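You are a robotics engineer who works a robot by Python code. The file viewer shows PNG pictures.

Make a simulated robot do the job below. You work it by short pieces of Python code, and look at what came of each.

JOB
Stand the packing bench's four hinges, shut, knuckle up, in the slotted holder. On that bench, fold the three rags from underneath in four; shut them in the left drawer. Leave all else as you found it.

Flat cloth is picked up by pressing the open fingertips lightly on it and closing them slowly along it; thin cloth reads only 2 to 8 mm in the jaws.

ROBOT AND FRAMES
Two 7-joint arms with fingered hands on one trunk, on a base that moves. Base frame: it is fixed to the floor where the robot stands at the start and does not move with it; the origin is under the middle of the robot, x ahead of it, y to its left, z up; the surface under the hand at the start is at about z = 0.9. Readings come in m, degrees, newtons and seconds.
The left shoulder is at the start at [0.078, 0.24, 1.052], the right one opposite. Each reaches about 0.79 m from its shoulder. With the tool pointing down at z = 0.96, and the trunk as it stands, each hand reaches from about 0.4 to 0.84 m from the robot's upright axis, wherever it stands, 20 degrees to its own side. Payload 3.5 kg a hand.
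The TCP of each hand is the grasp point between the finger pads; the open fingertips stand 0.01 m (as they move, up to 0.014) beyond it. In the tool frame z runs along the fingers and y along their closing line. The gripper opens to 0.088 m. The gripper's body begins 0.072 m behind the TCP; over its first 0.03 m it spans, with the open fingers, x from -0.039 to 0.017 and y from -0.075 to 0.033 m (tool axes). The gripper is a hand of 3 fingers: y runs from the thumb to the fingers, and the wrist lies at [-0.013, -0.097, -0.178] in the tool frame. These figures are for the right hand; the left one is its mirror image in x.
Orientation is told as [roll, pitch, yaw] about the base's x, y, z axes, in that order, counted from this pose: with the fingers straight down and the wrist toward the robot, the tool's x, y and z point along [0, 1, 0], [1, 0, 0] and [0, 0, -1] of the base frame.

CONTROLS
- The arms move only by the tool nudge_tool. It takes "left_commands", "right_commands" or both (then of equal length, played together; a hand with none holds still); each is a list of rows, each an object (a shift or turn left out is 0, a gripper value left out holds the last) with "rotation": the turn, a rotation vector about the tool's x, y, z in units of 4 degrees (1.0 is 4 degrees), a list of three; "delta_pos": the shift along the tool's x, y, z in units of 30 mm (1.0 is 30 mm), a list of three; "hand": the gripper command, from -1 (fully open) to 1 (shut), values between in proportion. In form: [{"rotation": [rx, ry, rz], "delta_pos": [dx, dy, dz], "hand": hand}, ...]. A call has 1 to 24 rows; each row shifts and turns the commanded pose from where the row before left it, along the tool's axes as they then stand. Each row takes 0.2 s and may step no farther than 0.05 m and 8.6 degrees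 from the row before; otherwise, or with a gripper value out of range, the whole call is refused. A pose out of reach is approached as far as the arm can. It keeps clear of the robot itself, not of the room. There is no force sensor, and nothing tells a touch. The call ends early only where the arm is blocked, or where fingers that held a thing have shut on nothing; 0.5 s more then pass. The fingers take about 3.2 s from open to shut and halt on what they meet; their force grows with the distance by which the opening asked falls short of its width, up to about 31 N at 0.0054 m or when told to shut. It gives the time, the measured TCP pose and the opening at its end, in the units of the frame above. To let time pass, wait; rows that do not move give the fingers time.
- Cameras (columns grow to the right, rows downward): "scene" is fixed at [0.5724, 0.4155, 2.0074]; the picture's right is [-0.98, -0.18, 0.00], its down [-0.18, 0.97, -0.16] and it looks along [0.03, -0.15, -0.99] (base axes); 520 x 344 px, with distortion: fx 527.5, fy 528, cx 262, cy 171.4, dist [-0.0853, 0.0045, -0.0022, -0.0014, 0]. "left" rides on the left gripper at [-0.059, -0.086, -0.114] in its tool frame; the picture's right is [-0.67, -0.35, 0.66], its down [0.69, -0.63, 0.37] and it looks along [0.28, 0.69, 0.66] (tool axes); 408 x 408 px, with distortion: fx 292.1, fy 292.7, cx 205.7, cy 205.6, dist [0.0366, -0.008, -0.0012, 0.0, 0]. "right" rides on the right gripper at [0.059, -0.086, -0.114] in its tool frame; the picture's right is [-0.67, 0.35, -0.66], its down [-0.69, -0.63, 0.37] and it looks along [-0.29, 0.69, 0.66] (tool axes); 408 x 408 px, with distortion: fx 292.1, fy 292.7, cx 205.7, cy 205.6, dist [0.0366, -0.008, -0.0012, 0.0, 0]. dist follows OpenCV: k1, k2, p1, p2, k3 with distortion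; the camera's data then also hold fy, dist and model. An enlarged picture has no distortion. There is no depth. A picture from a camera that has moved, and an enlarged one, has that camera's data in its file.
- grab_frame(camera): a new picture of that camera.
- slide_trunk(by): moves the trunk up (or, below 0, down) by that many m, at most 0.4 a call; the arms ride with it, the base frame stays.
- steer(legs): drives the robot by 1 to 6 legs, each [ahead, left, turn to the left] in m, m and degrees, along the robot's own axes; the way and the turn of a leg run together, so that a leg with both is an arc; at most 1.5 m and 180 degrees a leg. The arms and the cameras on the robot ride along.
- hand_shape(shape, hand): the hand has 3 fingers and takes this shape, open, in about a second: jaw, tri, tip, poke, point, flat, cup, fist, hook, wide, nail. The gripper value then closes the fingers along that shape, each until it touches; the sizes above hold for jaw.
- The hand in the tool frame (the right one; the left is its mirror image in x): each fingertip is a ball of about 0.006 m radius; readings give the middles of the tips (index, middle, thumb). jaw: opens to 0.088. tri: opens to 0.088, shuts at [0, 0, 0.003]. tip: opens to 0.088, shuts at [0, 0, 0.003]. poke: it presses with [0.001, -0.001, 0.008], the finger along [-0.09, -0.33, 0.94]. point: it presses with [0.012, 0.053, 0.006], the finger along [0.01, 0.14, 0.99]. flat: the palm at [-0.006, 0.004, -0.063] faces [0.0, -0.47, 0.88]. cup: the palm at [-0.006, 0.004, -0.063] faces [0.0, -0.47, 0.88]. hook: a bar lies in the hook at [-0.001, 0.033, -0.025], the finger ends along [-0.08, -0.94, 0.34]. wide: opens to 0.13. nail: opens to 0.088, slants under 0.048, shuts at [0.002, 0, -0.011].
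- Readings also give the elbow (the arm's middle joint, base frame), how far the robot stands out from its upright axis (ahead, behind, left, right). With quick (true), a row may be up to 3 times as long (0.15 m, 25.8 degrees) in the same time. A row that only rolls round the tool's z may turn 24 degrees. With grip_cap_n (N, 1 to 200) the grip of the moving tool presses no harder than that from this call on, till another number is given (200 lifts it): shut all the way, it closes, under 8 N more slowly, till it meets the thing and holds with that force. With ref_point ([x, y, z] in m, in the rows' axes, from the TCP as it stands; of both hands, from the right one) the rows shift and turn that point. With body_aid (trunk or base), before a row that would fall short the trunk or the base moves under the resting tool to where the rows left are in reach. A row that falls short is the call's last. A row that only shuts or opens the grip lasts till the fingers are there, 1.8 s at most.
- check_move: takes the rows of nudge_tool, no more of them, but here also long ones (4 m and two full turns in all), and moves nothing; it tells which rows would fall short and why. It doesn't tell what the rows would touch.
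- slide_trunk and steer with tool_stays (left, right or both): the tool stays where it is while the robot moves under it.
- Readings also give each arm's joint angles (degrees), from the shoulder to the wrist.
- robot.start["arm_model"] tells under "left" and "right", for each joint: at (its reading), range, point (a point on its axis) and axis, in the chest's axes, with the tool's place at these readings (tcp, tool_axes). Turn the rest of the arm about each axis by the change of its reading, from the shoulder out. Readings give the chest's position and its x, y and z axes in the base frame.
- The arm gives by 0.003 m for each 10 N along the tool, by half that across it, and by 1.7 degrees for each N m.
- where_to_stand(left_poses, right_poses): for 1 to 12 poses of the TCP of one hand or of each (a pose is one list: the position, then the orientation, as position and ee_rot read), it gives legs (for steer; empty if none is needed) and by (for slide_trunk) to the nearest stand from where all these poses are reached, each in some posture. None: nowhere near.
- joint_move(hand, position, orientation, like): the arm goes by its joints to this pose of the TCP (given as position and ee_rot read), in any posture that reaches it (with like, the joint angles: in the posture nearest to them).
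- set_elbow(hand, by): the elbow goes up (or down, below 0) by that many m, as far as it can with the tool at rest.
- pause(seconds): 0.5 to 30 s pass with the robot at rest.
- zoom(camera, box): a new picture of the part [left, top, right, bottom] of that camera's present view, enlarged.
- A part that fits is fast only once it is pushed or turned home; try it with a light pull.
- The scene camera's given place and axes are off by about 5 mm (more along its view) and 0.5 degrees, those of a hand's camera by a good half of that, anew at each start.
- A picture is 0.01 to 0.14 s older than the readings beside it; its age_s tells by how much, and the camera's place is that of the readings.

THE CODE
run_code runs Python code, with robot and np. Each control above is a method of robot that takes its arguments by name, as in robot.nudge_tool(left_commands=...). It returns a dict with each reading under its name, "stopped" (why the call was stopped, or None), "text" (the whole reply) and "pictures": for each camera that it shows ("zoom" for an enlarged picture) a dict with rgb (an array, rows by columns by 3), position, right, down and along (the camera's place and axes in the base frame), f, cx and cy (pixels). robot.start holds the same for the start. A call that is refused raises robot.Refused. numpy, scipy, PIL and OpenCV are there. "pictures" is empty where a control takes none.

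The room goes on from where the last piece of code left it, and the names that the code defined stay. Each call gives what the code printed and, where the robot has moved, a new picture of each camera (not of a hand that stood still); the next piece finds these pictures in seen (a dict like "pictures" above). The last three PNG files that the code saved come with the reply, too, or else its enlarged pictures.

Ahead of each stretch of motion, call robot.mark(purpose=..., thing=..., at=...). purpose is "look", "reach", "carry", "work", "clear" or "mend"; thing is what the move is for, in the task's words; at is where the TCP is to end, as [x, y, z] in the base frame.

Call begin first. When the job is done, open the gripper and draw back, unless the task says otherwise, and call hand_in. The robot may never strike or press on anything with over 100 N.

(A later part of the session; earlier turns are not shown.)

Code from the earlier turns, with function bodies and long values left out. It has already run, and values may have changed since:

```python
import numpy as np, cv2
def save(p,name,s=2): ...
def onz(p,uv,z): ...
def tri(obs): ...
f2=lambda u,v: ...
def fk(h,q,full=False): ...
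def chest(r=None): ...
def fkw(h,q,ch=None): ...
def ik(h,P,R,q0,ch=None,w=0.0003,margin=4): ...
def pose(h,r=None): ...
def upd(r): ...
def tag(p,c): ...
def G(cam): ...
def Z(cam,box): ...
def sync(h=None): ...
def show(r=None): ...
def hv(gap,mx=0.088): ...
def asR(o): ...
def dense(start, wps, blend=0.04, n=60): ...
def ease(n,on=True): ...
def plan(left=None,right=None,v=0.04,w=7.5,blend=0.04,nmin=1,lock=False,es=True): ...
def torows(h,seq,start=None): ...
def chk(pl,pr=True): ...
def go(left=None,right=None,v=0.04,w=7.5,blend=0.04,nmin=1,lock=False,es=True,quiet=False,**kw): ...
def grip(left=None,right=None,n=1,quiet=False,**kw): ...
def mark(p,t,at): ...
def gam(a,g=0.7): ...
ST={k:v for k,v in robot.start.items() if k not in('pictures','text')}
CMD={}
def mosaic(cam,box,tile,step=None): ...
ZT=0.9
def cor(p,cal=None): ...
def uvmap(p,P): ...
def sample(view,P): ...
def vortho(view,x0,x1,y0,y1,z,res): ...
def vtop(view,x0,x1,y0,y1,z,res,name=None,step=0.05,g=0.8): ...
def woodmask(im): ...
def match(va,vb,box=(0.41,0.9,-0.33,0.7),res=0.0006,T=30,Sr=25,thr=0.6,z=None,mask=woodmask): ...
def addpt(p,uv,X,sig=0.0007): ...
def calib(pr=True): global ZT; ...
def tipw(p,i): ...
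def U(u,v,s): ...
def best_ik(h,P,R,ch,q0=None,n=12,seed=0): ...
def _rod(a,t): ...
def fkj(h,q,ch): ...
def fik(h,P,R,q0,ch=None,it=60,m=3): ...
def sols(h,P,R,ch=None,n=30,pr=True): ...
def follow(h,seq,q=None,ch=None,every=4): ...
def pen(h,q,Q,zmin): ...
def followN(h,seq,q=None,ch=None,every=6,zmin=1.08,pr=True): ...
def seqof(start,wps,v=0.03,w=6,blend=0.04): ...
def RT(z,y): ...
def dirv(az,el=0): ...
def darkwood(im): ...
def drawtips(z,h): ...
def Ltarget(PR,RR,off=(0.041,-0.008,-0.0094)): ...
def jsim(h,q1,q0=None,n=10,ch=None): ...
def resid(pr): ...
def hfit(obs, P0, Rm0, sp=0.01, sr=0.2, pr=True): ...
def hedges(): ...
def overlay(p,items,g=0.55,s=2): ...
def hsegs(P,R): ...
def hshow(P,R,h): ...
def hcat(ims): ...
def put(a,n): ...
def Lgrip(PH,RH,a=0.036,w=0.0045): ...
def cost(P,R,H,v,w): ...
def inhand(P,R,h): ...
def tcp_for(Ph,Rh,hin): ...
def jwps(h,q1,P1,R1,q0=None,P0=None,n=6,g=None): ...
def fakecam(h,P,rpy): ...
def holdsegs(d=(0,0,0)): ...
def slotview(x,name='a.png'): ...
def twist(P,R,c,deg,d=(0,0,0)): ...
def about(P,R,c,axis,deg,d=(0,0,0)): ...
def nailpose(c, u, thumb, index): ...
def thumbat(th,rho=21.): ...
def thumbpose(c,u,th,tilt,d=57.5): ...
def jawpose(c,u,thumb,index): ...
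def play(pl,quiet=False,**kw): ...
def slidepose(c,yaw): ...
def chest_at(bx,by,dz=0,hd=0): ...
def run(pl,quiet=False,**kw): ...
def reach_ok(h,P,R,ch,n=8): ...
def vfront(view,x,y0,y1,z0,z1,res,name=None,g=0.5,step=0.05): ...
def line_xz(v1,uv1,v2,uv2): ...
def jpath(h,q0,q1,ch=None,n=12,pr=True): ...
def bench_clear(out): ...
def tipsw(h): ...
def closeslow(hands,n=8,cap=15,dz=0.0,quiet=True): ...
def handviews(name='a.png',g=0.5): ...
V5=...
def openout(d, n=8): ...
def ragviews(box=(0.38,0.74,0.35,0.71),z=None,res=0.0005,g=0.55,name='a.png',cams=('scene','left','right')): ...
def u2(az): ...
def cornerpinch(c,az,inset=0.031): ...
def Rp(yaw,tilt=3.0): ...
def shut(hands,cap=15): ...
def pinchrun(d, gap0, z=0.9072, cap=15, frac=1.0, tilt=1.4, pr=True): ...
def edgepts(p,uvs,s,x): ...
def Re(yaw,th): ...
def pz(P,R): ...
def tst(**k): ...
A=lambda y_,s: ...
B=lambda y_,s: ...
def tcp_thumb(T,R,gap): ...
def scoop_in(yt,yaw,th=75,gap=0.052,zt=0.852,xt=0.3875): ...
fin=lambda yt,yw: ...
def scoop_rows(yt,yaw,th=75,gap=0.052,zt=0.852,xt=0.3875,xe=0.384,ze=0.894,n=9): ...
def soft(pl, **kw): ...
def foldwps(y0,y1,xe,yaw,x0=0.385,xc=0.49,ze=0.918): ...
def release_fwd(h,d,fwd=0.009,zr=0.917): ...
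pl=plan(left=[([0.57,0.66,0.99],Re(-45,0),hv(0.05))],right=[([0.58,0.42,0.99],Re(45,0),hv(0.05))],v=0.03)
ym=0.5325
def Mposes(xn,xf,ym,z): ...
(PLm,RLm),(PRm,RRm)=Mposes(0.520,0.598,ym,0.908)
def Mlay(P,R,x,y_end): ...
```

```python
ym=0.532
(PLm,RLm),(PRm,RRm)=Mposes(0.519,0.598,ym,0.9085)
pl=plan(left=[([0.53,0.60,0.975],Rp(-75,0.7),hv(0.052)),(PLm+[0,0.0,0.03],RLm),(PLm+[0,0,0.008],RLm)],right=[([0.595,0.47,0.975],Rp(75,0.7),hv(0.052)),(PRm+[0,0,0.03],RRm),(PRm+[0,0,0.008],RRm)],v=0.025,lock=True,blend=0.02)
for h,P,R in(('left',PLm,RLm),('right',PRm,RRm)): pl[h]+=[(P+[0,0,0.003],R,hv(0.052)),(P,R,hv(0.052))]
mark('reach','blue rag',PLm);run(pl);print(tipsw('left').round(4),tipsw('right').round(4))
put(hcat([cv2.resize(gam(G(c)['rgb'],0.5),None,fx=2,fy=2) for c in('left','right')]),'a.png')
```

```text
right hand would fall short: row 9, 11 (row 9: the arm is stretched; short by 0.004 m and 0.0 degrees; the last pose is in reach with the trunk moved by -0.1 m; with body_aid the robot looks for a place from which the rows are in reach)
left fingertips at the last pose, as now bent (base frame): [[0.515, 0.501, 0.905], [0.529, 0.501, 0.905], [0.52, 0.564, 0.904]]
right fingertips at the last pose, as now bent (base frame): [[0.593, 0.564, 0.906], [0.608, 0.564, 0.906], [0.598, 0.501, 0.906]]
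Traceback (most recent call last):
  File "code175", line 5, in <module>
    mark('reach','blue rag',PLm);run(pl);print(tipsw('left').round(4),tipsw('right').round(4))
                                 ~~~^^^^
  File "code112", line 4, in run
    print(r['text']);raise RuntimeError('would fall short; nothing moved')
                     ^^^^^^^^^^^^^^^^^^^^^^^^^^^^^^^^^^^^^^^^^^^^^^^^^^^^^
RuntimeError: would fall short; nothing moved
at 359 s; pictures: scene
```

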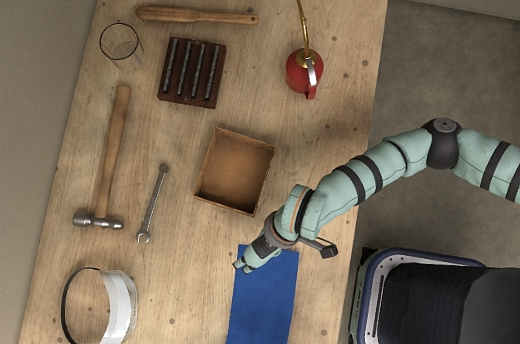

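```python
mark('reach','blue rag',PLm)
upd(robot.steer(legs=[[0.055,0.04,0]]));sync()
pl=plan(left=[([0.54,0.62,0.975],Rp(-75,0.7),hv(0.052)),(PLm+[0,0.0,0.03],RLm),(PLm+[0,0,0.015],RLm)],right=[([0.61,0.49,0.975],Rp(75,0.7),hv(0.052)),(PRm+[0,0,0.03],RRm),(PRm+[0,0,0.015],RRm)],v=0.025,lock=True,blend=0.02)
run(pl);sync()
pl={h:[(P+[0,0,0.008],R,hv(0.052)),(P+[0,0,0.003],R,hv(0.052)),(P,R,hv(0.052))] for h,P,R in(('left',PLm,RLm),('right',PRm,RRm))}
run(pl);print(tipsw('left').round(4),tipsw('right').round(4))
GL,GR=G('left'),G('right')
put(hcat([cv2.resize(gam(p['rgb'],0.5),None,fx=2,fy=2) for p in(GL,GR)]),'a.png')
```

```text
t 363.6 stopped: None base [0.0597, 0.5653, 0.2] trunk [-0.301, 0.153]
  left [0.5192, 0.5315, 0.9237] [-0.1, -0.7, -89.7] gap 0.0513 jaw q [48.5, 14.3, -34.6, 83.4, 92.0, -95.4, -10.7] elb [0.33, 0.826, 1.032] | off mm [ 0.2 -0.5  0.2] deg 0.3
  right [0.5985, 0.5306, 0.9242] [0.0, -1.0, 90.1] gap 0.0499 jaw q [57.6, 20.8, -35.1, 63.4, 104.2, -91.2, -29.1] elb [0.362, 0.283, 1.08] | off mm [ 0.5 -1.4  0.7] deg 0.3
t 364.7 stopped: None base [0.0597, 0.5653, 0.2] trunk [-0.301, 0.153]
  left [0.5181, 0.5313, 0.9106] [0.4, -0.5, -90.2] gap 0.0513 jaw q [47.5, 13.7, -35.0, 82.0, 90.4, -93.9, -13.4] elb [0.326, 0.824, 1.027] | off mm [-0.9 -0.7  2.1] deg 0.5
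  right [0.5973, 0.5325, 0.9115] [-0.2, -0.6, 90.1] gap 0.0504 jaw q [57.0, 19.7, -35.3, 61.7, 102.7, -89.9, -31.1] elb [0.36, 0.287, 1.076] | off mm [-0.7  0.5  3. ] deg 0.2
[[0.5127 0.4985 0.908 ]
 [0.5267 0.5003 0.9076]
 [0.5189 0.5647 0.9093]] [[0.5919 0.5636 0.9094]
 [0.608  0.5637 0.9091]
 [0.5973 0.4996 0.9095]]
at 365 s; pictures: scene, right, left, a.png
```

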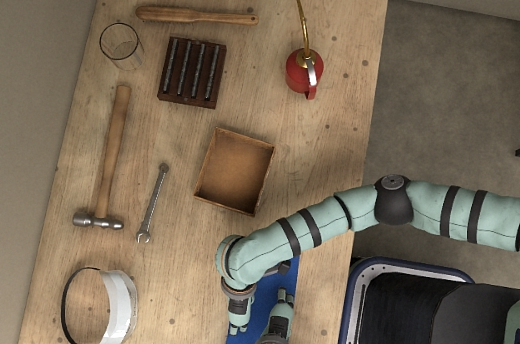

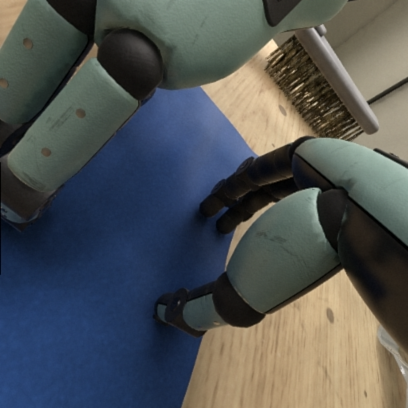

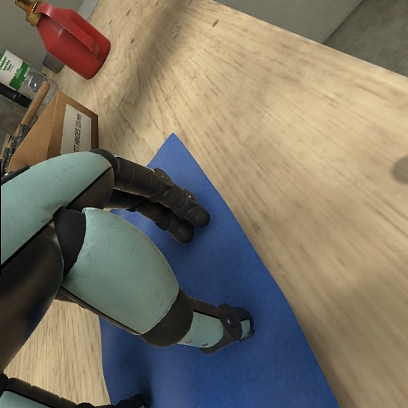

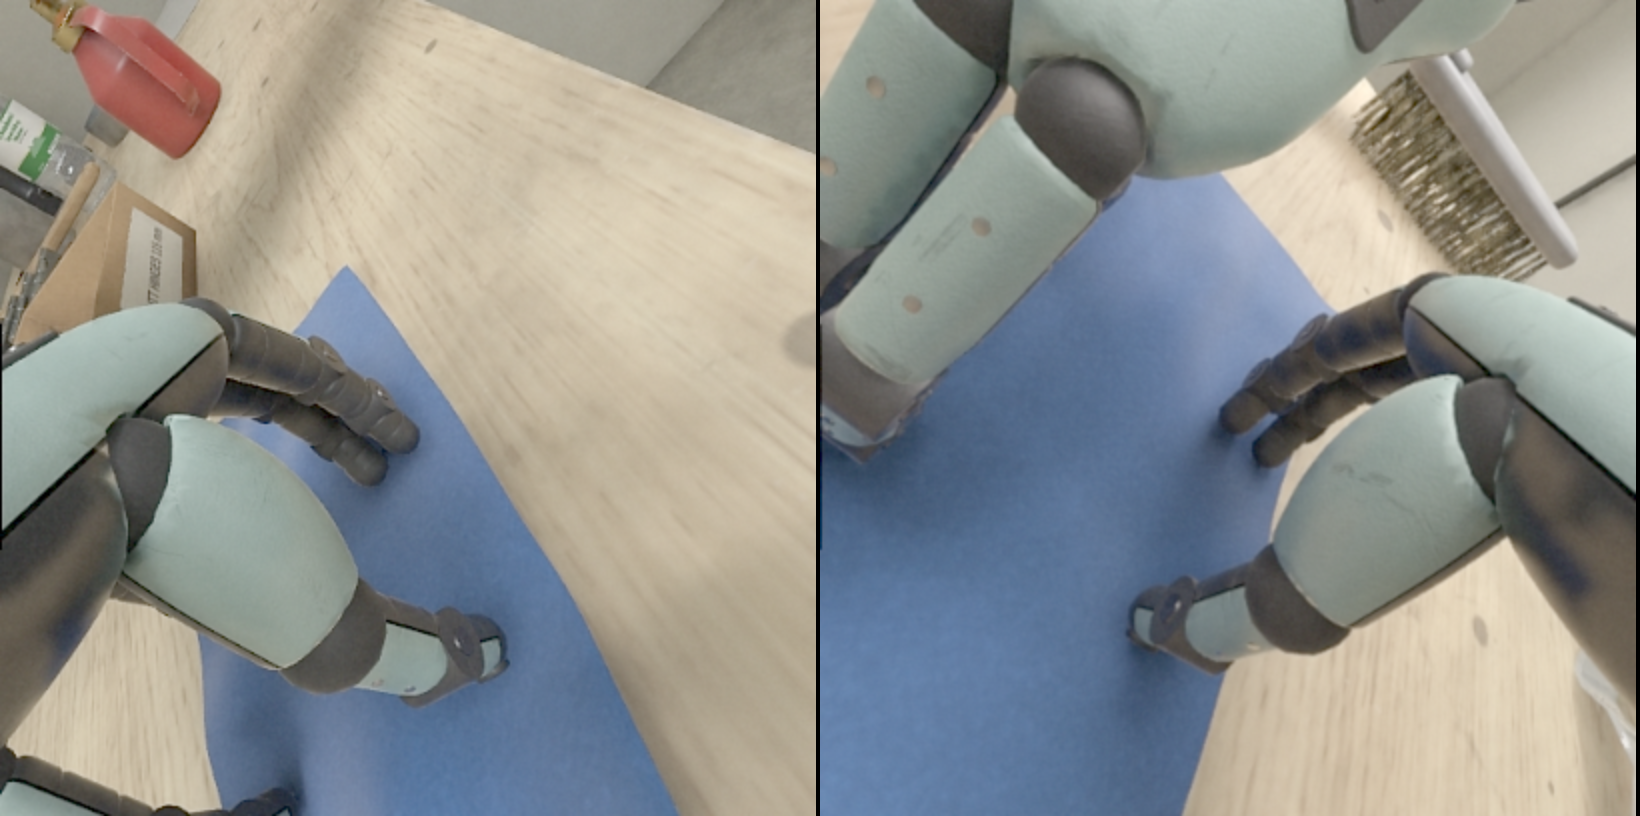

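```python
def rampclose(d,gap0,z0,z1,n=None,cap=20):
    n=n or int(np.ceil(gap0/0.005));pl={}
    for h,(P,R) in d.items():
        s=[]
        for i in range(n):
            t=(i+1)/n;s.append((np.array([P[0],P[1],z0+(z1-z0)*np.clip((t-0.4)/0.5,0,1)]),R,hv(gap0*(1-t))))
        pl[h]=s+[s[-1]]*3
    r=soft(pl,grip_cap_n=cap)
    return r
mark('work','blue rag',PLm)
RLm=Rp(-90,1.3)
r=rampclose({'left':(PLm,RLm),'right':(PRm,RRm)},0.052,0.9082,0.9095)
GL,GR=G('left'),G('right')
put(hcat([cv2.resize(gam(p['rgb'],0.5),None,fx=2,fy=2) for p in(GL,GR)]),'a.png')
```

```text
left gap 0.0094 tips [[-4.3, 9.5, 2.3], [9.3, 9.4, 2.2], [-0.4, -3.5, 0.2]] [0.5182 0.5312 0.9103] off [-0.8 -0.8  0.8] q [47.2, 13.7, -34.6, 82.0, 90.9, -93.5, -14.1]
right gap 0.0092 tips [[5.2, 6.0, 2.3], [-9.0, 8.4, 1.7], [0.0, -4.4, 1.1]] [0.5977 0.5319 0.9116] off [-0.3 -0.1  2.1] q [57.1, 19.7, -35.4, 61.7, 102.7, -90.0, -30.9]
at 370 s; pictures: scene, right, left, a.png
```

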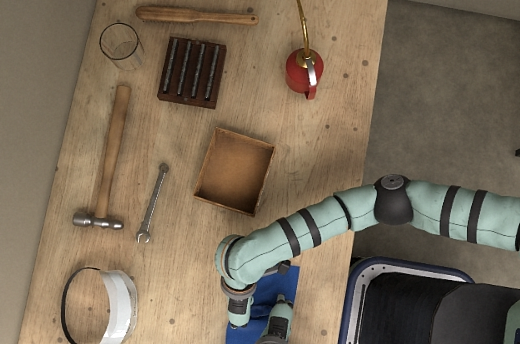

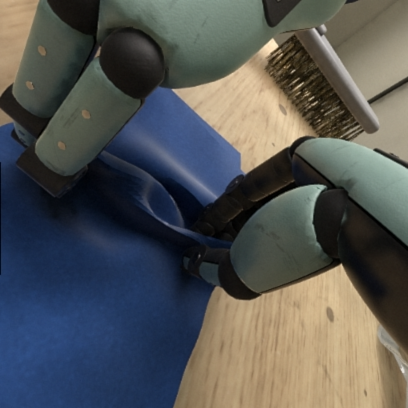

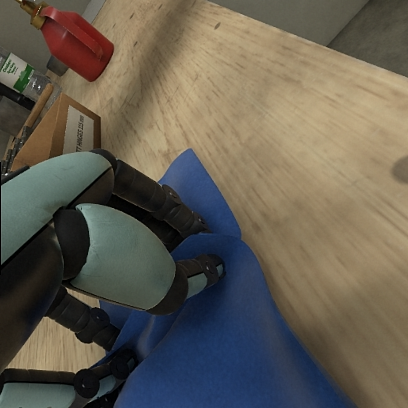

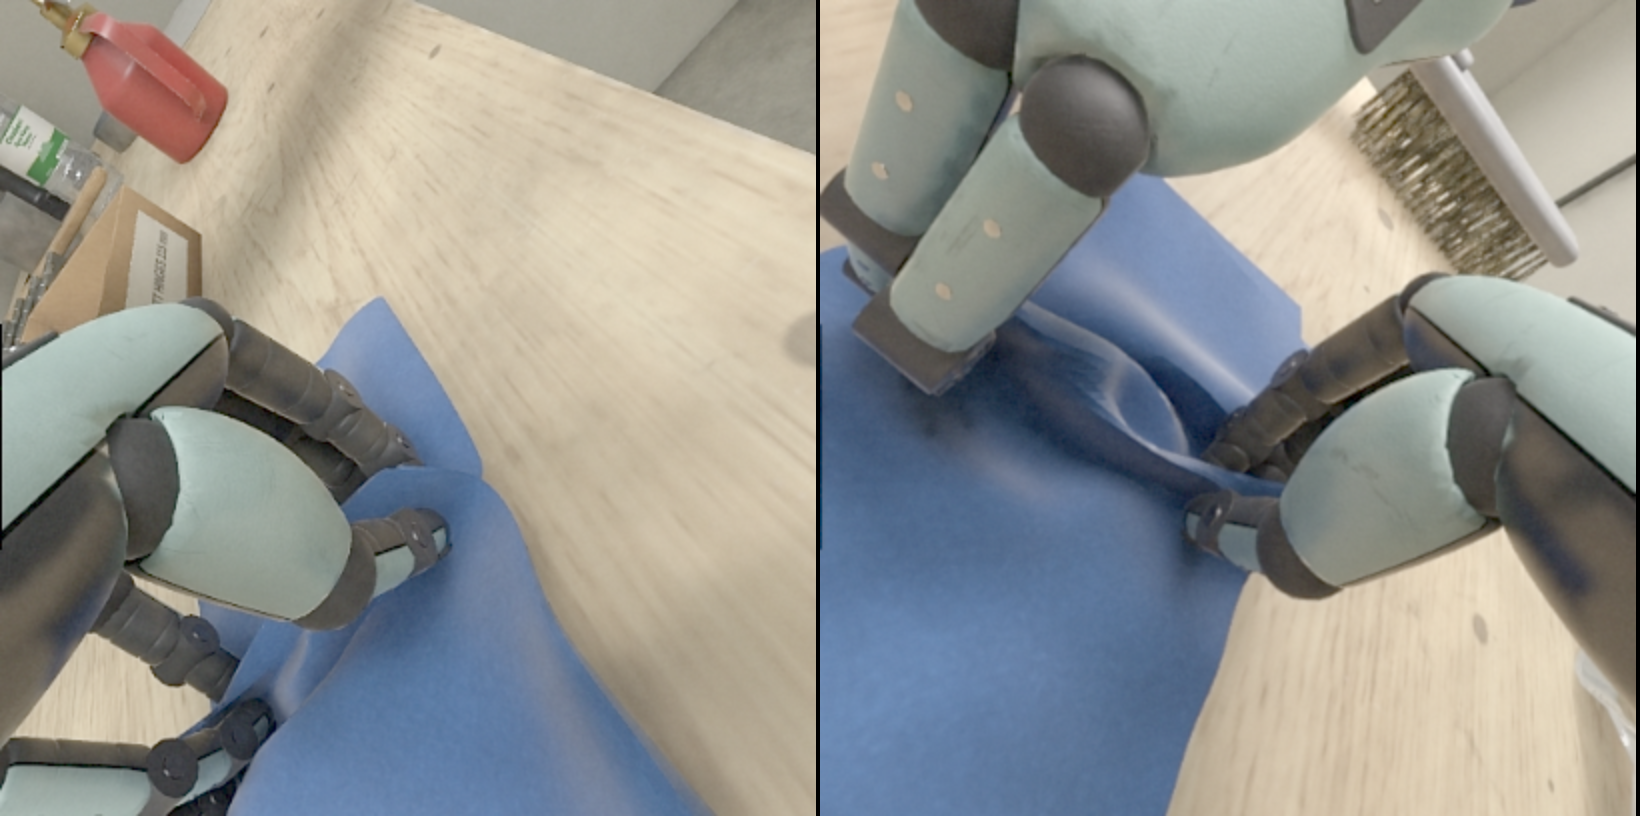

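```python
print('brush',onz(cor(GR),U(1355-820,135,2),ZT),onz(cor(GR),U(1505-820,287,2),ZT))
pl=plan(left=[([0.518,0.532,0.96],RLm),([0.50,0.55,1.04],Rp(-90,0))],right=[([0.599,0.532,0.96],RRm),([0.582,0.55,1.04],Rp(90,0))],v=0.022,lock=True)
run(pl);print(ST['left_finger_gap'],ST['right_finger_gap'])
GL,GR=G('left'),G('right')
put(hcat([cv2.resize(gam(p['rgb'],0.5),None,fx=2,fy=2) for p in(GL,GR)]),'a.png')
```

```text
brush [0.57792732 0.81849819 0.90063404] [0.7426458  0.88391154 0.90063404]
t 371.9 stopped: None base [0.0597, 0.5653, 0.2] trunk [-0.301, 0.153]
  left [0.4998, 0.5494, 1.0402] [0.2, 0.2, -90.2] gap 0.0083 jaw q [58.1, 22.4, -33.3, 96.6, 107.3, -106.7, 8.8] elb [0.363, 0.854, 1.087] | off mm [-0.2 -0.6  0.2] deg 0.3
  right [0.5814, 0.5511, 1.0399] [-0.2, 0.1, 90.1] gap 0.0028 jaw q [66.8, 25.8, -36.6, 75.3, 113.0, -99.5, -9.7] elb [0.385, 0.273, 1.133] | off mm [-0.6  1.1 -0.1] deg 0.2
0.0083 0.0028
at 372 s; pictures: scene, right, left, a.png
```

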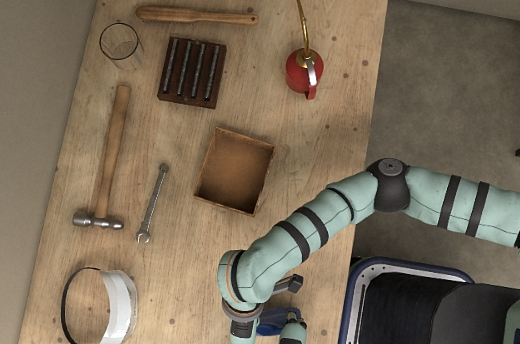

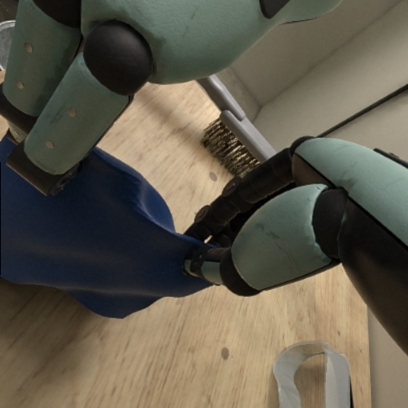

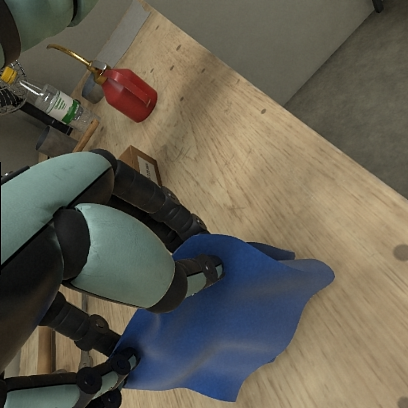

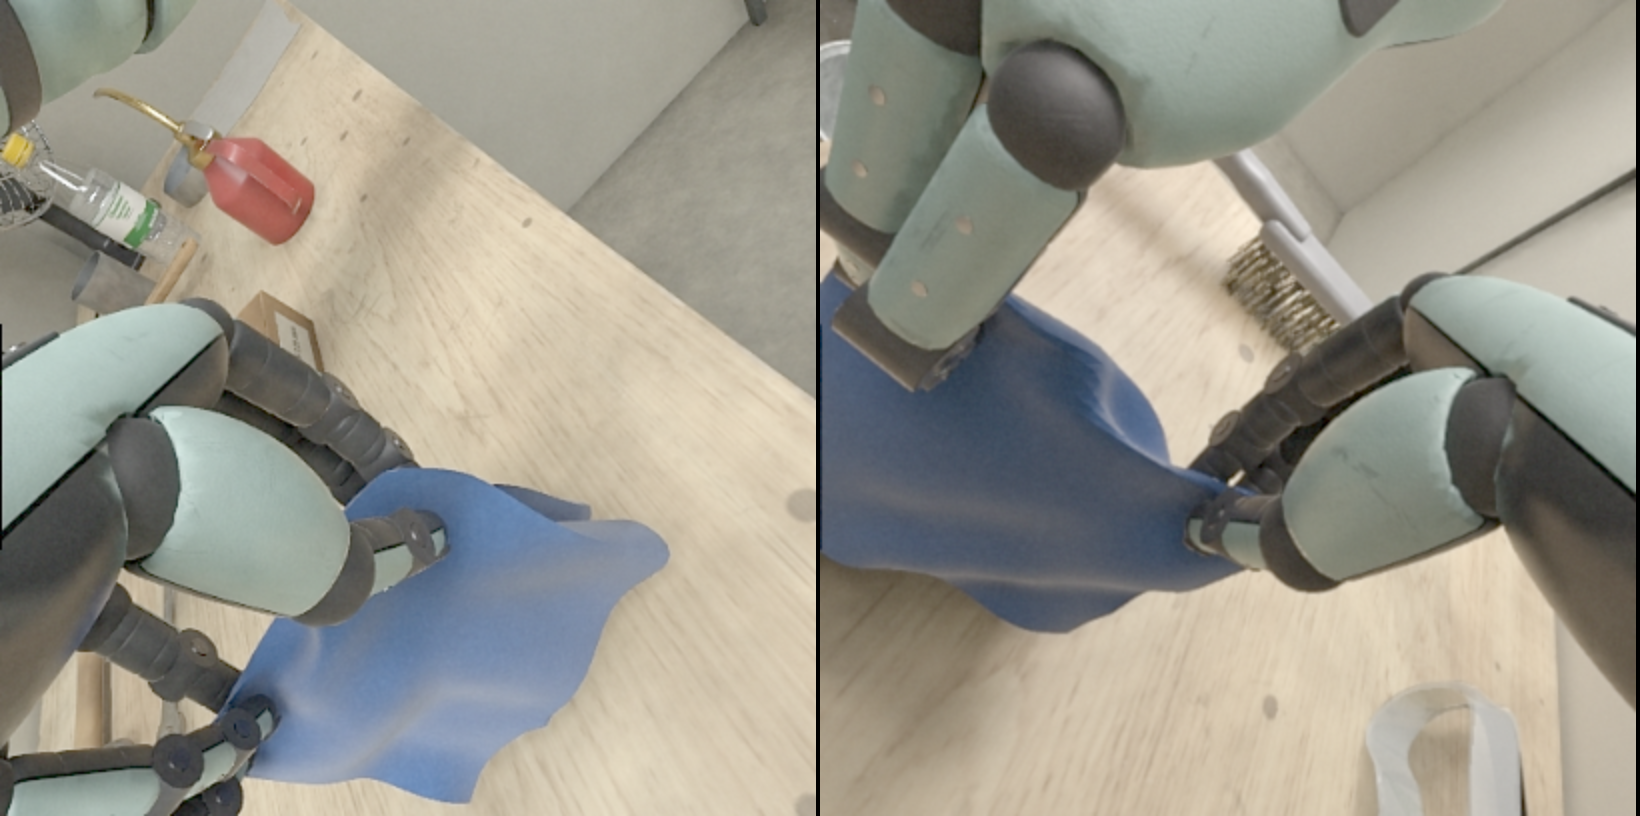

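```python
a=Z('left',[95,220,345,408]);b=Z('right',[0,130,250,330]);c=Z('scene',[225,285,325,344])
put(hcat([cv2.resize(gam(p['rgb'],0.45),None,fx=2.2,fy=2.2,interpolation=cv2.INTER_CUBIC) for p in(a,b)]),'a.png');save(gam(c['rgb'],0.6),'b.png',2)
print(ST['right_fingertips'],ST['left_fingertips'])
```

```text
[[0.0062, 0.0055, 0.0032], [-0.0087, 0.0087, 0.0029], [-0.0021, -0.0069, 0.0021]] [[-0.0029, 0.0105, 0.0024], [0.0093, 0.0094, 0.0022], [-0.0004, -0.0035, 0.0002]]
at 373 s; pictures: a.png, b.png
```

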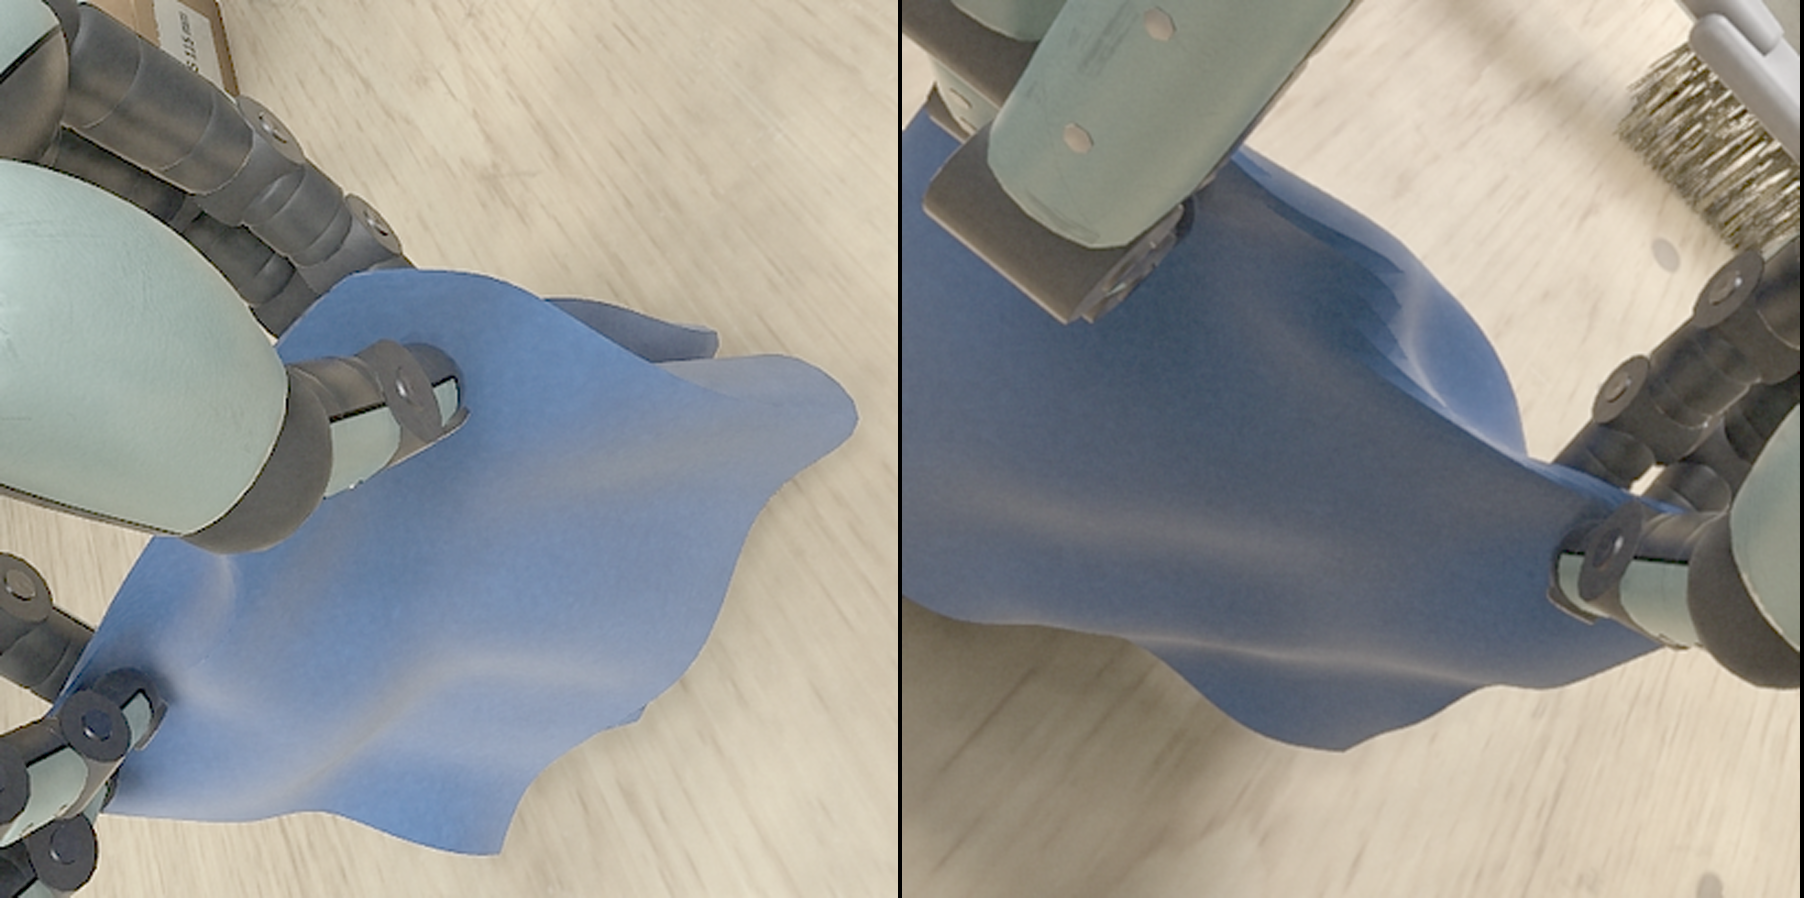

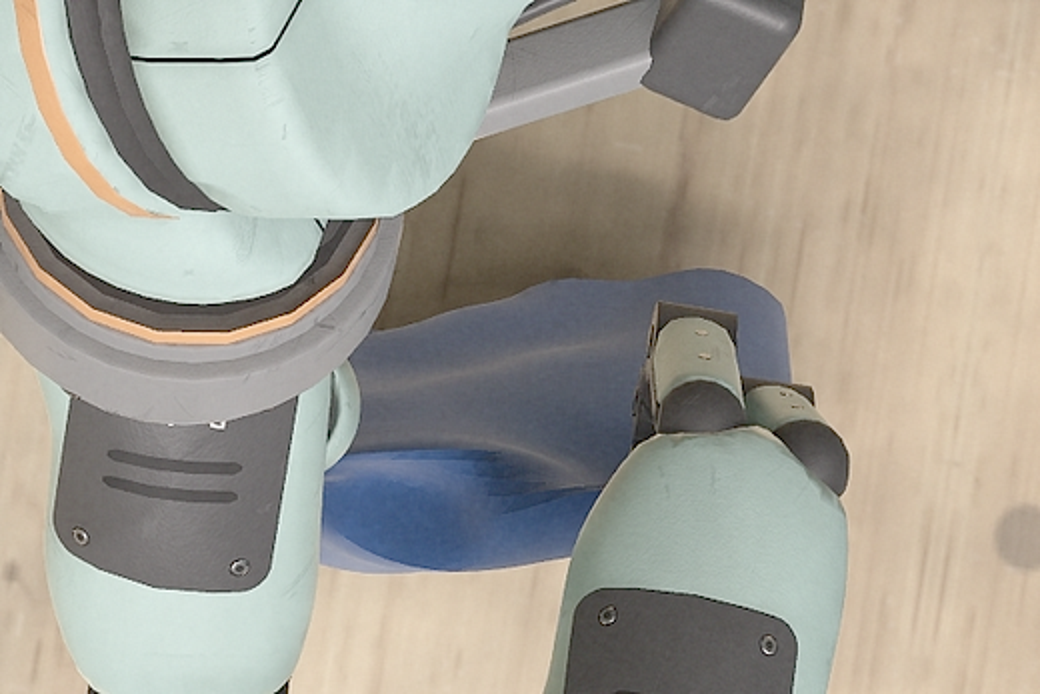

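```python
mark('carry','blue rag',[0.397,0.245,0.92])
upd(robot.steer(legs=[[-0.09,-0.215,0]]));sync();show()
xn=0.397;xf=xn+0.081
def layM(x,R,y0,sg=1,hang=0.105):
    # y0: where the free ends shall lie; hands travel in direction sg
    return [([x,y0-sg*0.012,ZT+hang+0.03],R),([x,y0-sg*0.008,ZT+hang+0.006],R),([x,y0+sg*0.07,ZT+0.042],R),([x,y0+sg*0.10,ZT+0.019],R)]
pl=tst(left=layM(xn,Rp(-90,0),0.145),right=layM(xf,Rp(90,0),0.145),v=0.02,lock=True,blend=0.015)
```

```text
t 375.5 stopped: None base [-0.0318, 0.3524, -0.6] trunk [-0.301, 0.153]
  left [0.4083, 0.3304, 1.0405] [0.2, 0.3, -90.6] gap 0.0083 jaw q [58.2, 22.5, -33.3, 96.6, 107.3, -106.7, 8.9] elb [0.275, 0.638, 1.087] | off mm [0. 0. 0.] deg 0.0
  right [0.4899, 0.331, 1.0397] [-0.2, 0.0, 89.6] gap 0.0028 jaw q [66.8, 25.8, -36.6, 75.2, 113.0, -99.5, -9.8] elb [0.292, 0.056, 1.132] | off mm [0. 0. 0.] deg 0.0
20 every row is in reach
at 376 s; pictures: scene, right, left
```

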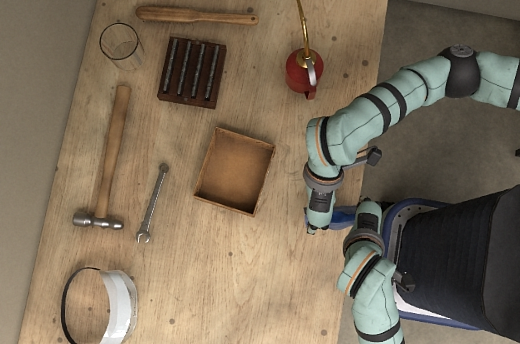

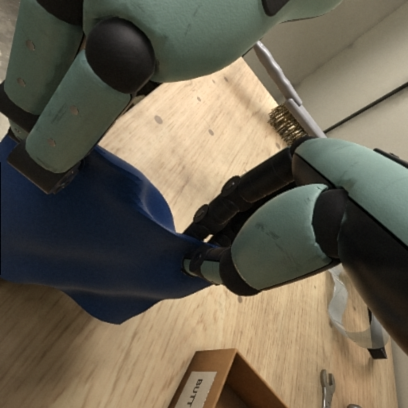

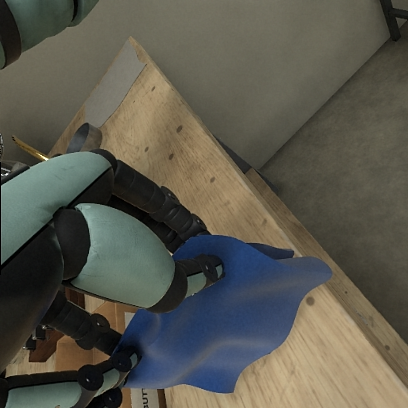

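```python
xn=0.400;xf=xn+0.082
def layM(x,R,y0,sg=1):
    return [([x,y0,1.032],R),([x,y0+sg*0.04,1.0],R),([x,y0+sg*0.112,0.937],R),([x,y0+sg*0.138,0.920],R)]
pl=plan(left=layM(xn,Rp(-90,0),0.135),right=layM(xf,Rp(90,0),0.135),v=0.02,lock=True,blend=0.012)
mark('work','blue rag',[xn,0.273,0.92]);run(pl)
GL,GR=G('left'),G('right')
put(hcat([cv2.resize(gam(p['rgb'],0.5),None,fx=2,fy=2) for p in(GL,GR)]),'a.png');save(Z('scene',[280,110,390,220]),'b.png',2)
```

```text
t 380.5 stopped: None base [-0.0317, 0.3525, -0.6] trunk [-0.301, 0.153]
  left [0.4003, 0.2735, 0.9192] [0.1, 0.0, -90.1] gap 0.0083 jaw q [55.3, 17.8, -50.4, 85.5, 91.4, -80.8, -5.5] elb [0.262, 0.614, 1.061] | off mm [ 0.3  0.5 -0.8] deg 0.1
  right [0.4824, 0.2748, 0.9196] [-0.2, -0.2, 90.1] gap 0.0028 jaw q [51.3, 26.6, -33.8, 74.2, 105.3, -94.0, -26.2] elb [0.249, 0.028, 1.065] | off mm [ 0.4  1.8 -0.4] deg 0.3
at 381 s; pictures: scene, right, left, a.png, b.png
```

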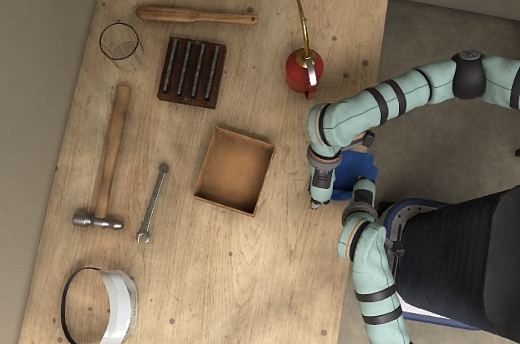

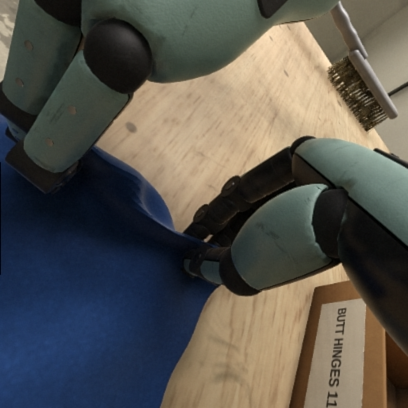

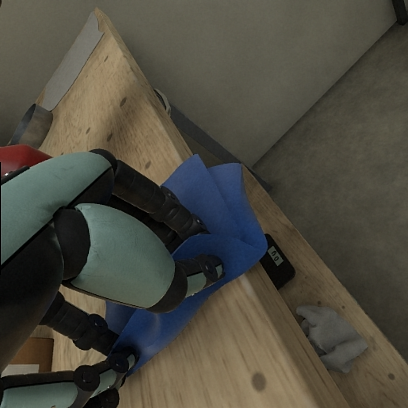

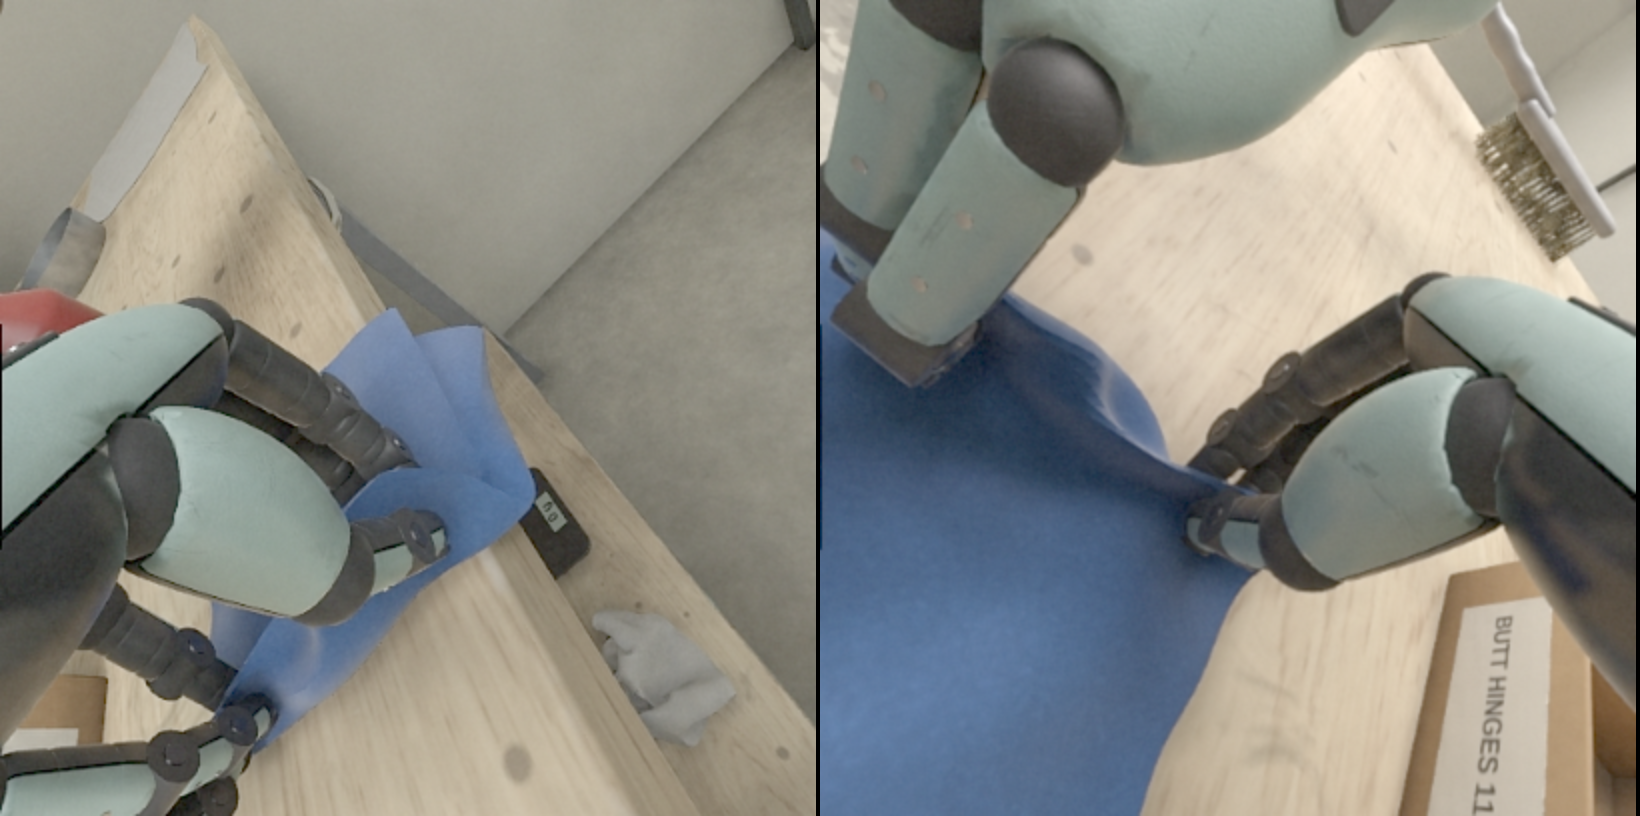

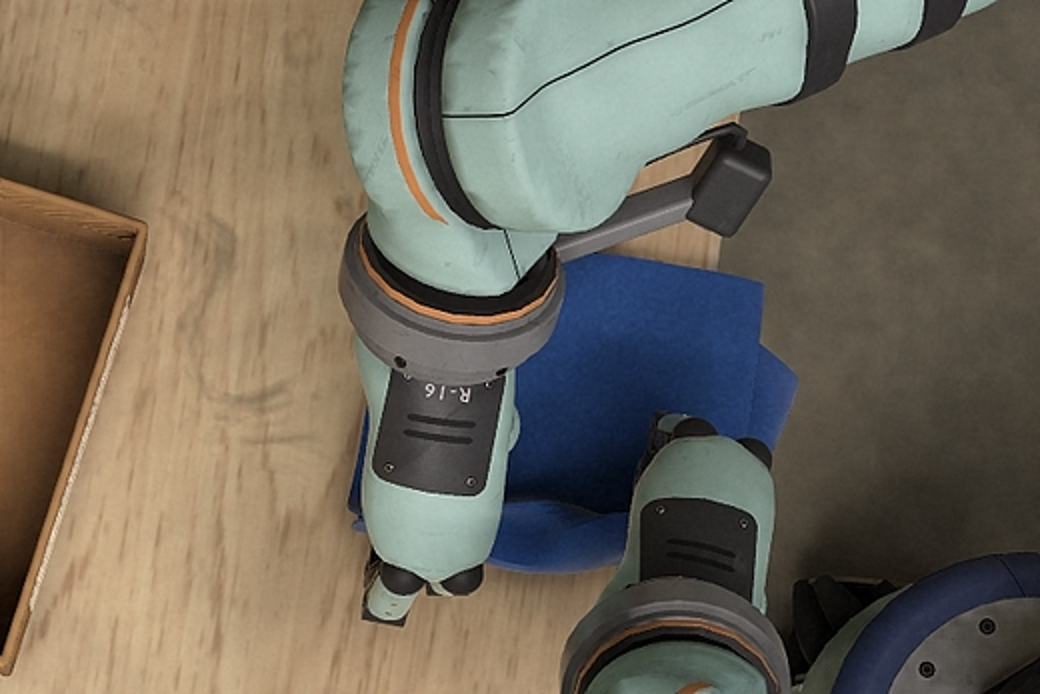

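```python
zs_=Z('scene',[280,110,390,220])
print('upper',tri([(cor(zs_),U(763,283,2)),(cor(GL),U(392,308,2))]))
print('lower',tri([(cor(zs_),U(797,378,2)),(cor(GL),U(483,328,2))]))
print('lower b',tri([(cor(zs_),U(762,343,2)),(cor(GL),U(417,336,2))]))
z=Z('left',[150,140,290,280]);save(gam(z['rgb'],0.45),'a.png',2.5)
```

```text
upper (array([0.37967954, 0.17499256, 0.90163356]), [0.0009428374341552744, 0.00094283743415527])
lower (array([0.3602655 , 0.20175653, 0.88471996]), [0.0005764406079423925, 0.0005764406079423691])
lower b (array([0.37738415, 0.19538662, 0.89997558]), [0.0015698376458284395, 0.0015698376458282454])
at 381 s; pictures: a.png
```

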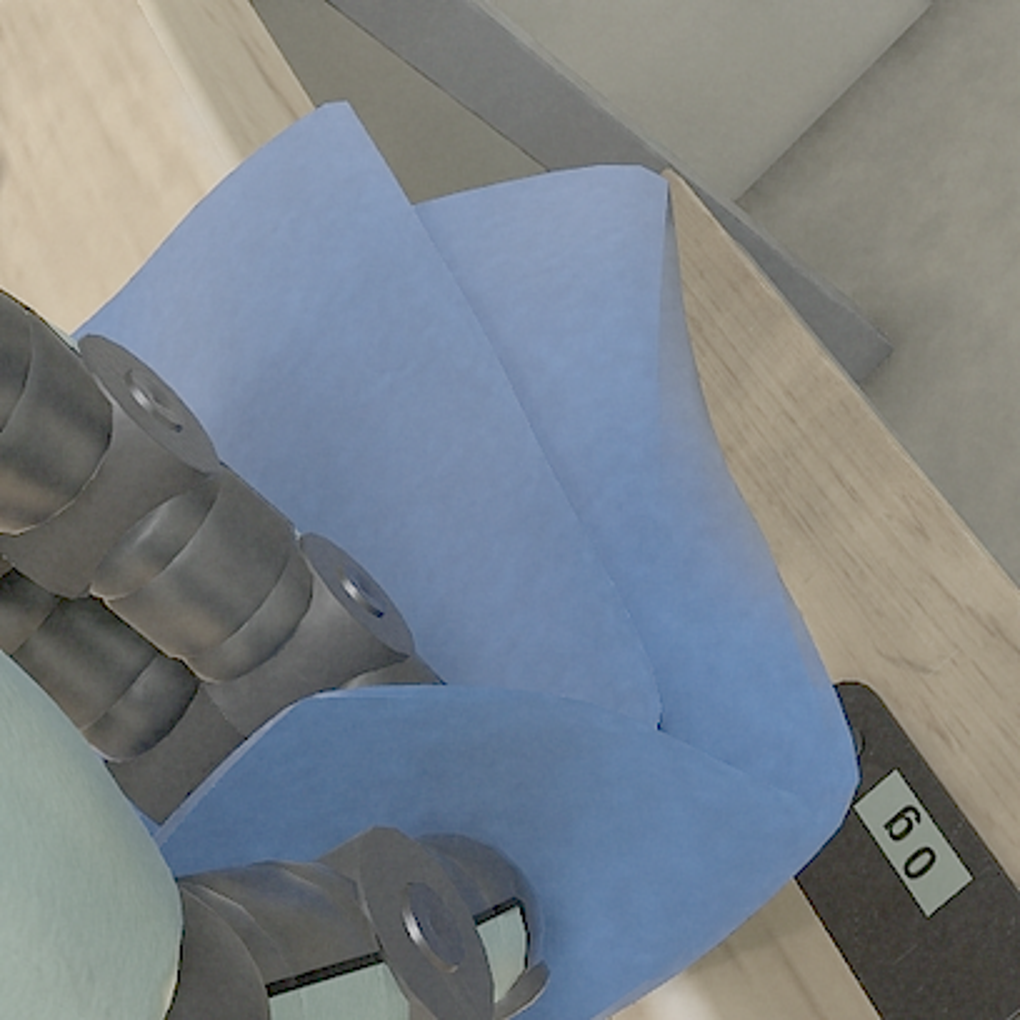

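```python
import inspect
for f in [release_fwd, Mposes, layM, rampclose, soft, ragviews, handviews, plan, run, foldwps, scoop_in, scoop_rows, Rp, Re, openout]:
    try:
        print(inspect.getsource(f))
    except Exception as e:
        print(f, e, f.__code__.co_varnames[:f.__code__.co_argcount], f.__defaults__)
show() if False else None
```

```text
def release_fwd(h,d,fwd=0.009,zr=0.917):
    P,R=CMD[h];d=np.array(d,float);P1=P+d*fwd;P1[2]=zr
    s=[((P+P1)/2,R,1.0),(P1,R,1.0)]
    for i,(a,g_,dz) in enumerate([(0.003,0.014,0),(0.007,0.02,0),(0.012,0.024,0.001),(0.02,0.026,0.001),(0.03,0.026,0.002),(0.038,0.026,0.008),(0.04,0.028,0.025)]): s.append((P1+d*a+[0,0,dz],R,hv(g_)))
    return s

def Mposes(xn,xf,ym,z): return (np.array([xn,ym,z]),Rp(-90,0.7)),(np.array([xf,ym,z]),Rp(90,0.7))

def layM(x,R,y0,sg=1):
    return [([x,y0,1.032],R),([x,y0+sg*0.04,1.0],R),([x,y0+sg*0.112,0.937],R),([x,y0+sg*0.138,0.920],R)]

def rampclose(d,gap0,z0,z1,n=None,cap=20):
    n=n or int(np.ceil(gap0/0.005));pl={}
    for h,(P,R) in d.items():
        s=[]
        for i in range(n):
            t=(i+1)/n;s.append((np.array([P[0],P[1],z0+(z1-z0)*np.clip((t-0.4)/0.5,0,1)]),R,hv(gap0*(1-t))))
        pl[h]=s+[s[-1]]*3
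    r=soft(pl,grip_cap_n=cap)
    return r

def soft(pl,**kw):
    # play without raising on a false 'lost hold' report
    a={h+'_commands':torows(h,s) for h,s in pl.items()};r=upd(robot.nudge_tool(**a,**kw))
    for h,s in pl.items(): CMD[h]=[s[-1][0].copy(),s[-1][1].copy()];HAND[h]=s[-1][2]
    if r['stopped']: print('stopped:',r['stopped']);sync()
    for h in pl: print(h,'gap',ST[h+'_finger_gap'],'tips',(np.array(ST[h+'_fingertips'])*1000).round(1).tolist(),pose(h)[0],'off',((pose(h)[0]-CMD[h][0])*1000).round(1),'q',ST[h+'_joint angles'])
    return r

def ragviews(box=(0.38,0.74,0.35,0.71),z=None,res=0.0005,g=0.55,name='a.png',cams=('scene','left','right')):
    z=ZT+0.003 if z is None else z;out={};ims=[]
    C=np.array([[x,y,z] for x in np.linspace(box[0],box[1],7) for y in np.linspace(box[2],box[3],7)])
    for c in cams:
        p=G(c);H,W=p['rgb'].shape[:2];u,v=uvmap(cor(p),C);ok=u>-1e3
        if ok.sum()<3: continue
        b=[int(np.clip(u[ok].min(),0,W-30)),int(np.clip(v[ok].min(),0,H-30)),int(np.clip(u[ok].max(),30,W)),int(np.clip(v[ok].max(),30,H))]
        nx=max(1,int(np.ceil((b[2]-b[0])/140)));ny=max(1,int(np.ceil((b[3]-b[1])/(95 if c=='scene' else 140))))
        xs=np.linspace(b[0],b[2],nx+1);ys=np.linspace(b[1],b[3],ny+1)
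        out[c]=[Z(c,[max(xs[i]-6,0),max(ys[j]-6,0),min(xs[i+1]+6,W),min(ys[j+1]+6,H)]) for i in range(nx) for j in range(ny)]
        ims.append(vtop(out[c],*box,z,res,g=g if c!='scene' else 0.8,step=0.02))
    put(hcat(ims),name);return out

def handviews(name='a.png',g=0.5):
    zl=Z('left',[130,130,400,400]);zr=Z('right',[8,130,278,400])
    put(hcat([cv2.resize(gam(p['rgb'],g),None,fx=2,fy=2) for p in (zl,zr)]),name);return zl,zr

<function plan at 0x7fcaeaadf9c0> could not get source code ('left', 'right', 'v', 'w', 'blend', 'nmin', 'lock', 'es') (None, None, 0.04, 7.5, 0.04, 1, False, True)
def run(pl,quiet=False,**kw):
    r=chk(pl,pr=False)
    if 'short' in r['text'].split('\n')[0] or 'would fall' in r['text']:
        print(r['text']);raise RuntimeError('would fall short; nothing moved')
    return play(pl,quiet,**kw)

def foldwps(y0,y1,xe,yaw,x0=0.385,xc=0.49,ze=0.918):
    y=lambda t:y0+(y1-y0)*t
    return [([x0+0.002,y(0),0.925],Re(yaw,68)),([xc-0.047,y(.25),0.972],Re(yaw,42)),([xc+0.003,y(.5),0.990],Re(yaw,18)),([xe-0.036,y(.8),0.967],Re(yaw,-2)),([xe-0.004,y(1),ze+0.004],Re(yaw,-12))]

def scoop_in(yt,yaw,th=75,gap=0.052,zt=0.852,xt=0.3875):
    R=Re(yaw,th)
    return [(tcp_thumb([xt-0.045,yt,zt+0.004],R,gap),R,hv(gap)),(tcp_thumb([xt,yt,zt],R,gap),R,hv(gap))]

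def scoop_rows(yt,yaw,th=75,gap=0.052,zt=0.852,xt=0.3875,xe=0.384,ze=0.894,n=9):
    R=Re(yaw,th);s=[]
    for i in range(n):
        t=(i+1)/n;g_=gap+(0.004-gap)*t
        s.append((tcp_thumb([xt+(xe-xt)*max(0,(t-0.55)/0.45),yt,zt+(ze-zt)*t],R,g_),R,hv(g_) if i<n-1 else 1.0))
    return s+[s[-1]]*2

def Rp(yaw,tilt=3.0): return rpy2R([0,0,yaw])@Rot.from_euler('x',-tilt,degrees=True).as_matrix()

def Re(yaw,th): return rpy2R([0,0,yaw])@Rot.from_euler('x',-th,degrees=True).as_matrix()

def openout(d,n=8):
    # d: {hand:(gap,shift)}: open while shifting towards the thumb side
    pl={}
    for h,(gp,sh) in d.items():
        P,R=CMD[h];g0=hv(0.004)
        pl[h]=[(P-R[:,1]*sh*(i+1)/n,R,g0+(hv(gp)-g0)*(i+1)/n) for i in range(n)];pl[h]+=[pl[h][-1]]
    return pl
at 381 s; pictures: none, as the robot has not moved
```

```python
o=ragviews((0.33,0.57,0.10,0.36),name='a.png')
ims=[G(c)['rgb'] for c in ('left','right')]
put(hcat([cv2.resize(gam(i,0.6),None,fx=2,fy=2) for i in ims]),'b.png')
put(cv2.resize(G('scene')['rgb'],None,fx=2.5,fy=2.5),'c.png')
print(pose('left'),pose('right'))
```

```text
(array([0.4003, 0.2735, 0.9192]), array([[ 9.99996954e-01, -1.74532837e-03,  1.74532571e-03],
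       [-1.74532571e-03, -9.99998477e-01, -3.04617110e-06],
       [ 1.74532837e-03,  0.00000000e+00, -9.99998477e-01]])) (array([0.4824, 0.2748, 0.9196]), array([[-0.99999241, -0.00174532,  0.00348455],
       [-0.00173313,  0.99999238,  0.00349672],
       [-0.00349063,  0.00349065, -0.99998782]]))
at 381 s; pictures: a.png, b.png, c.png
```

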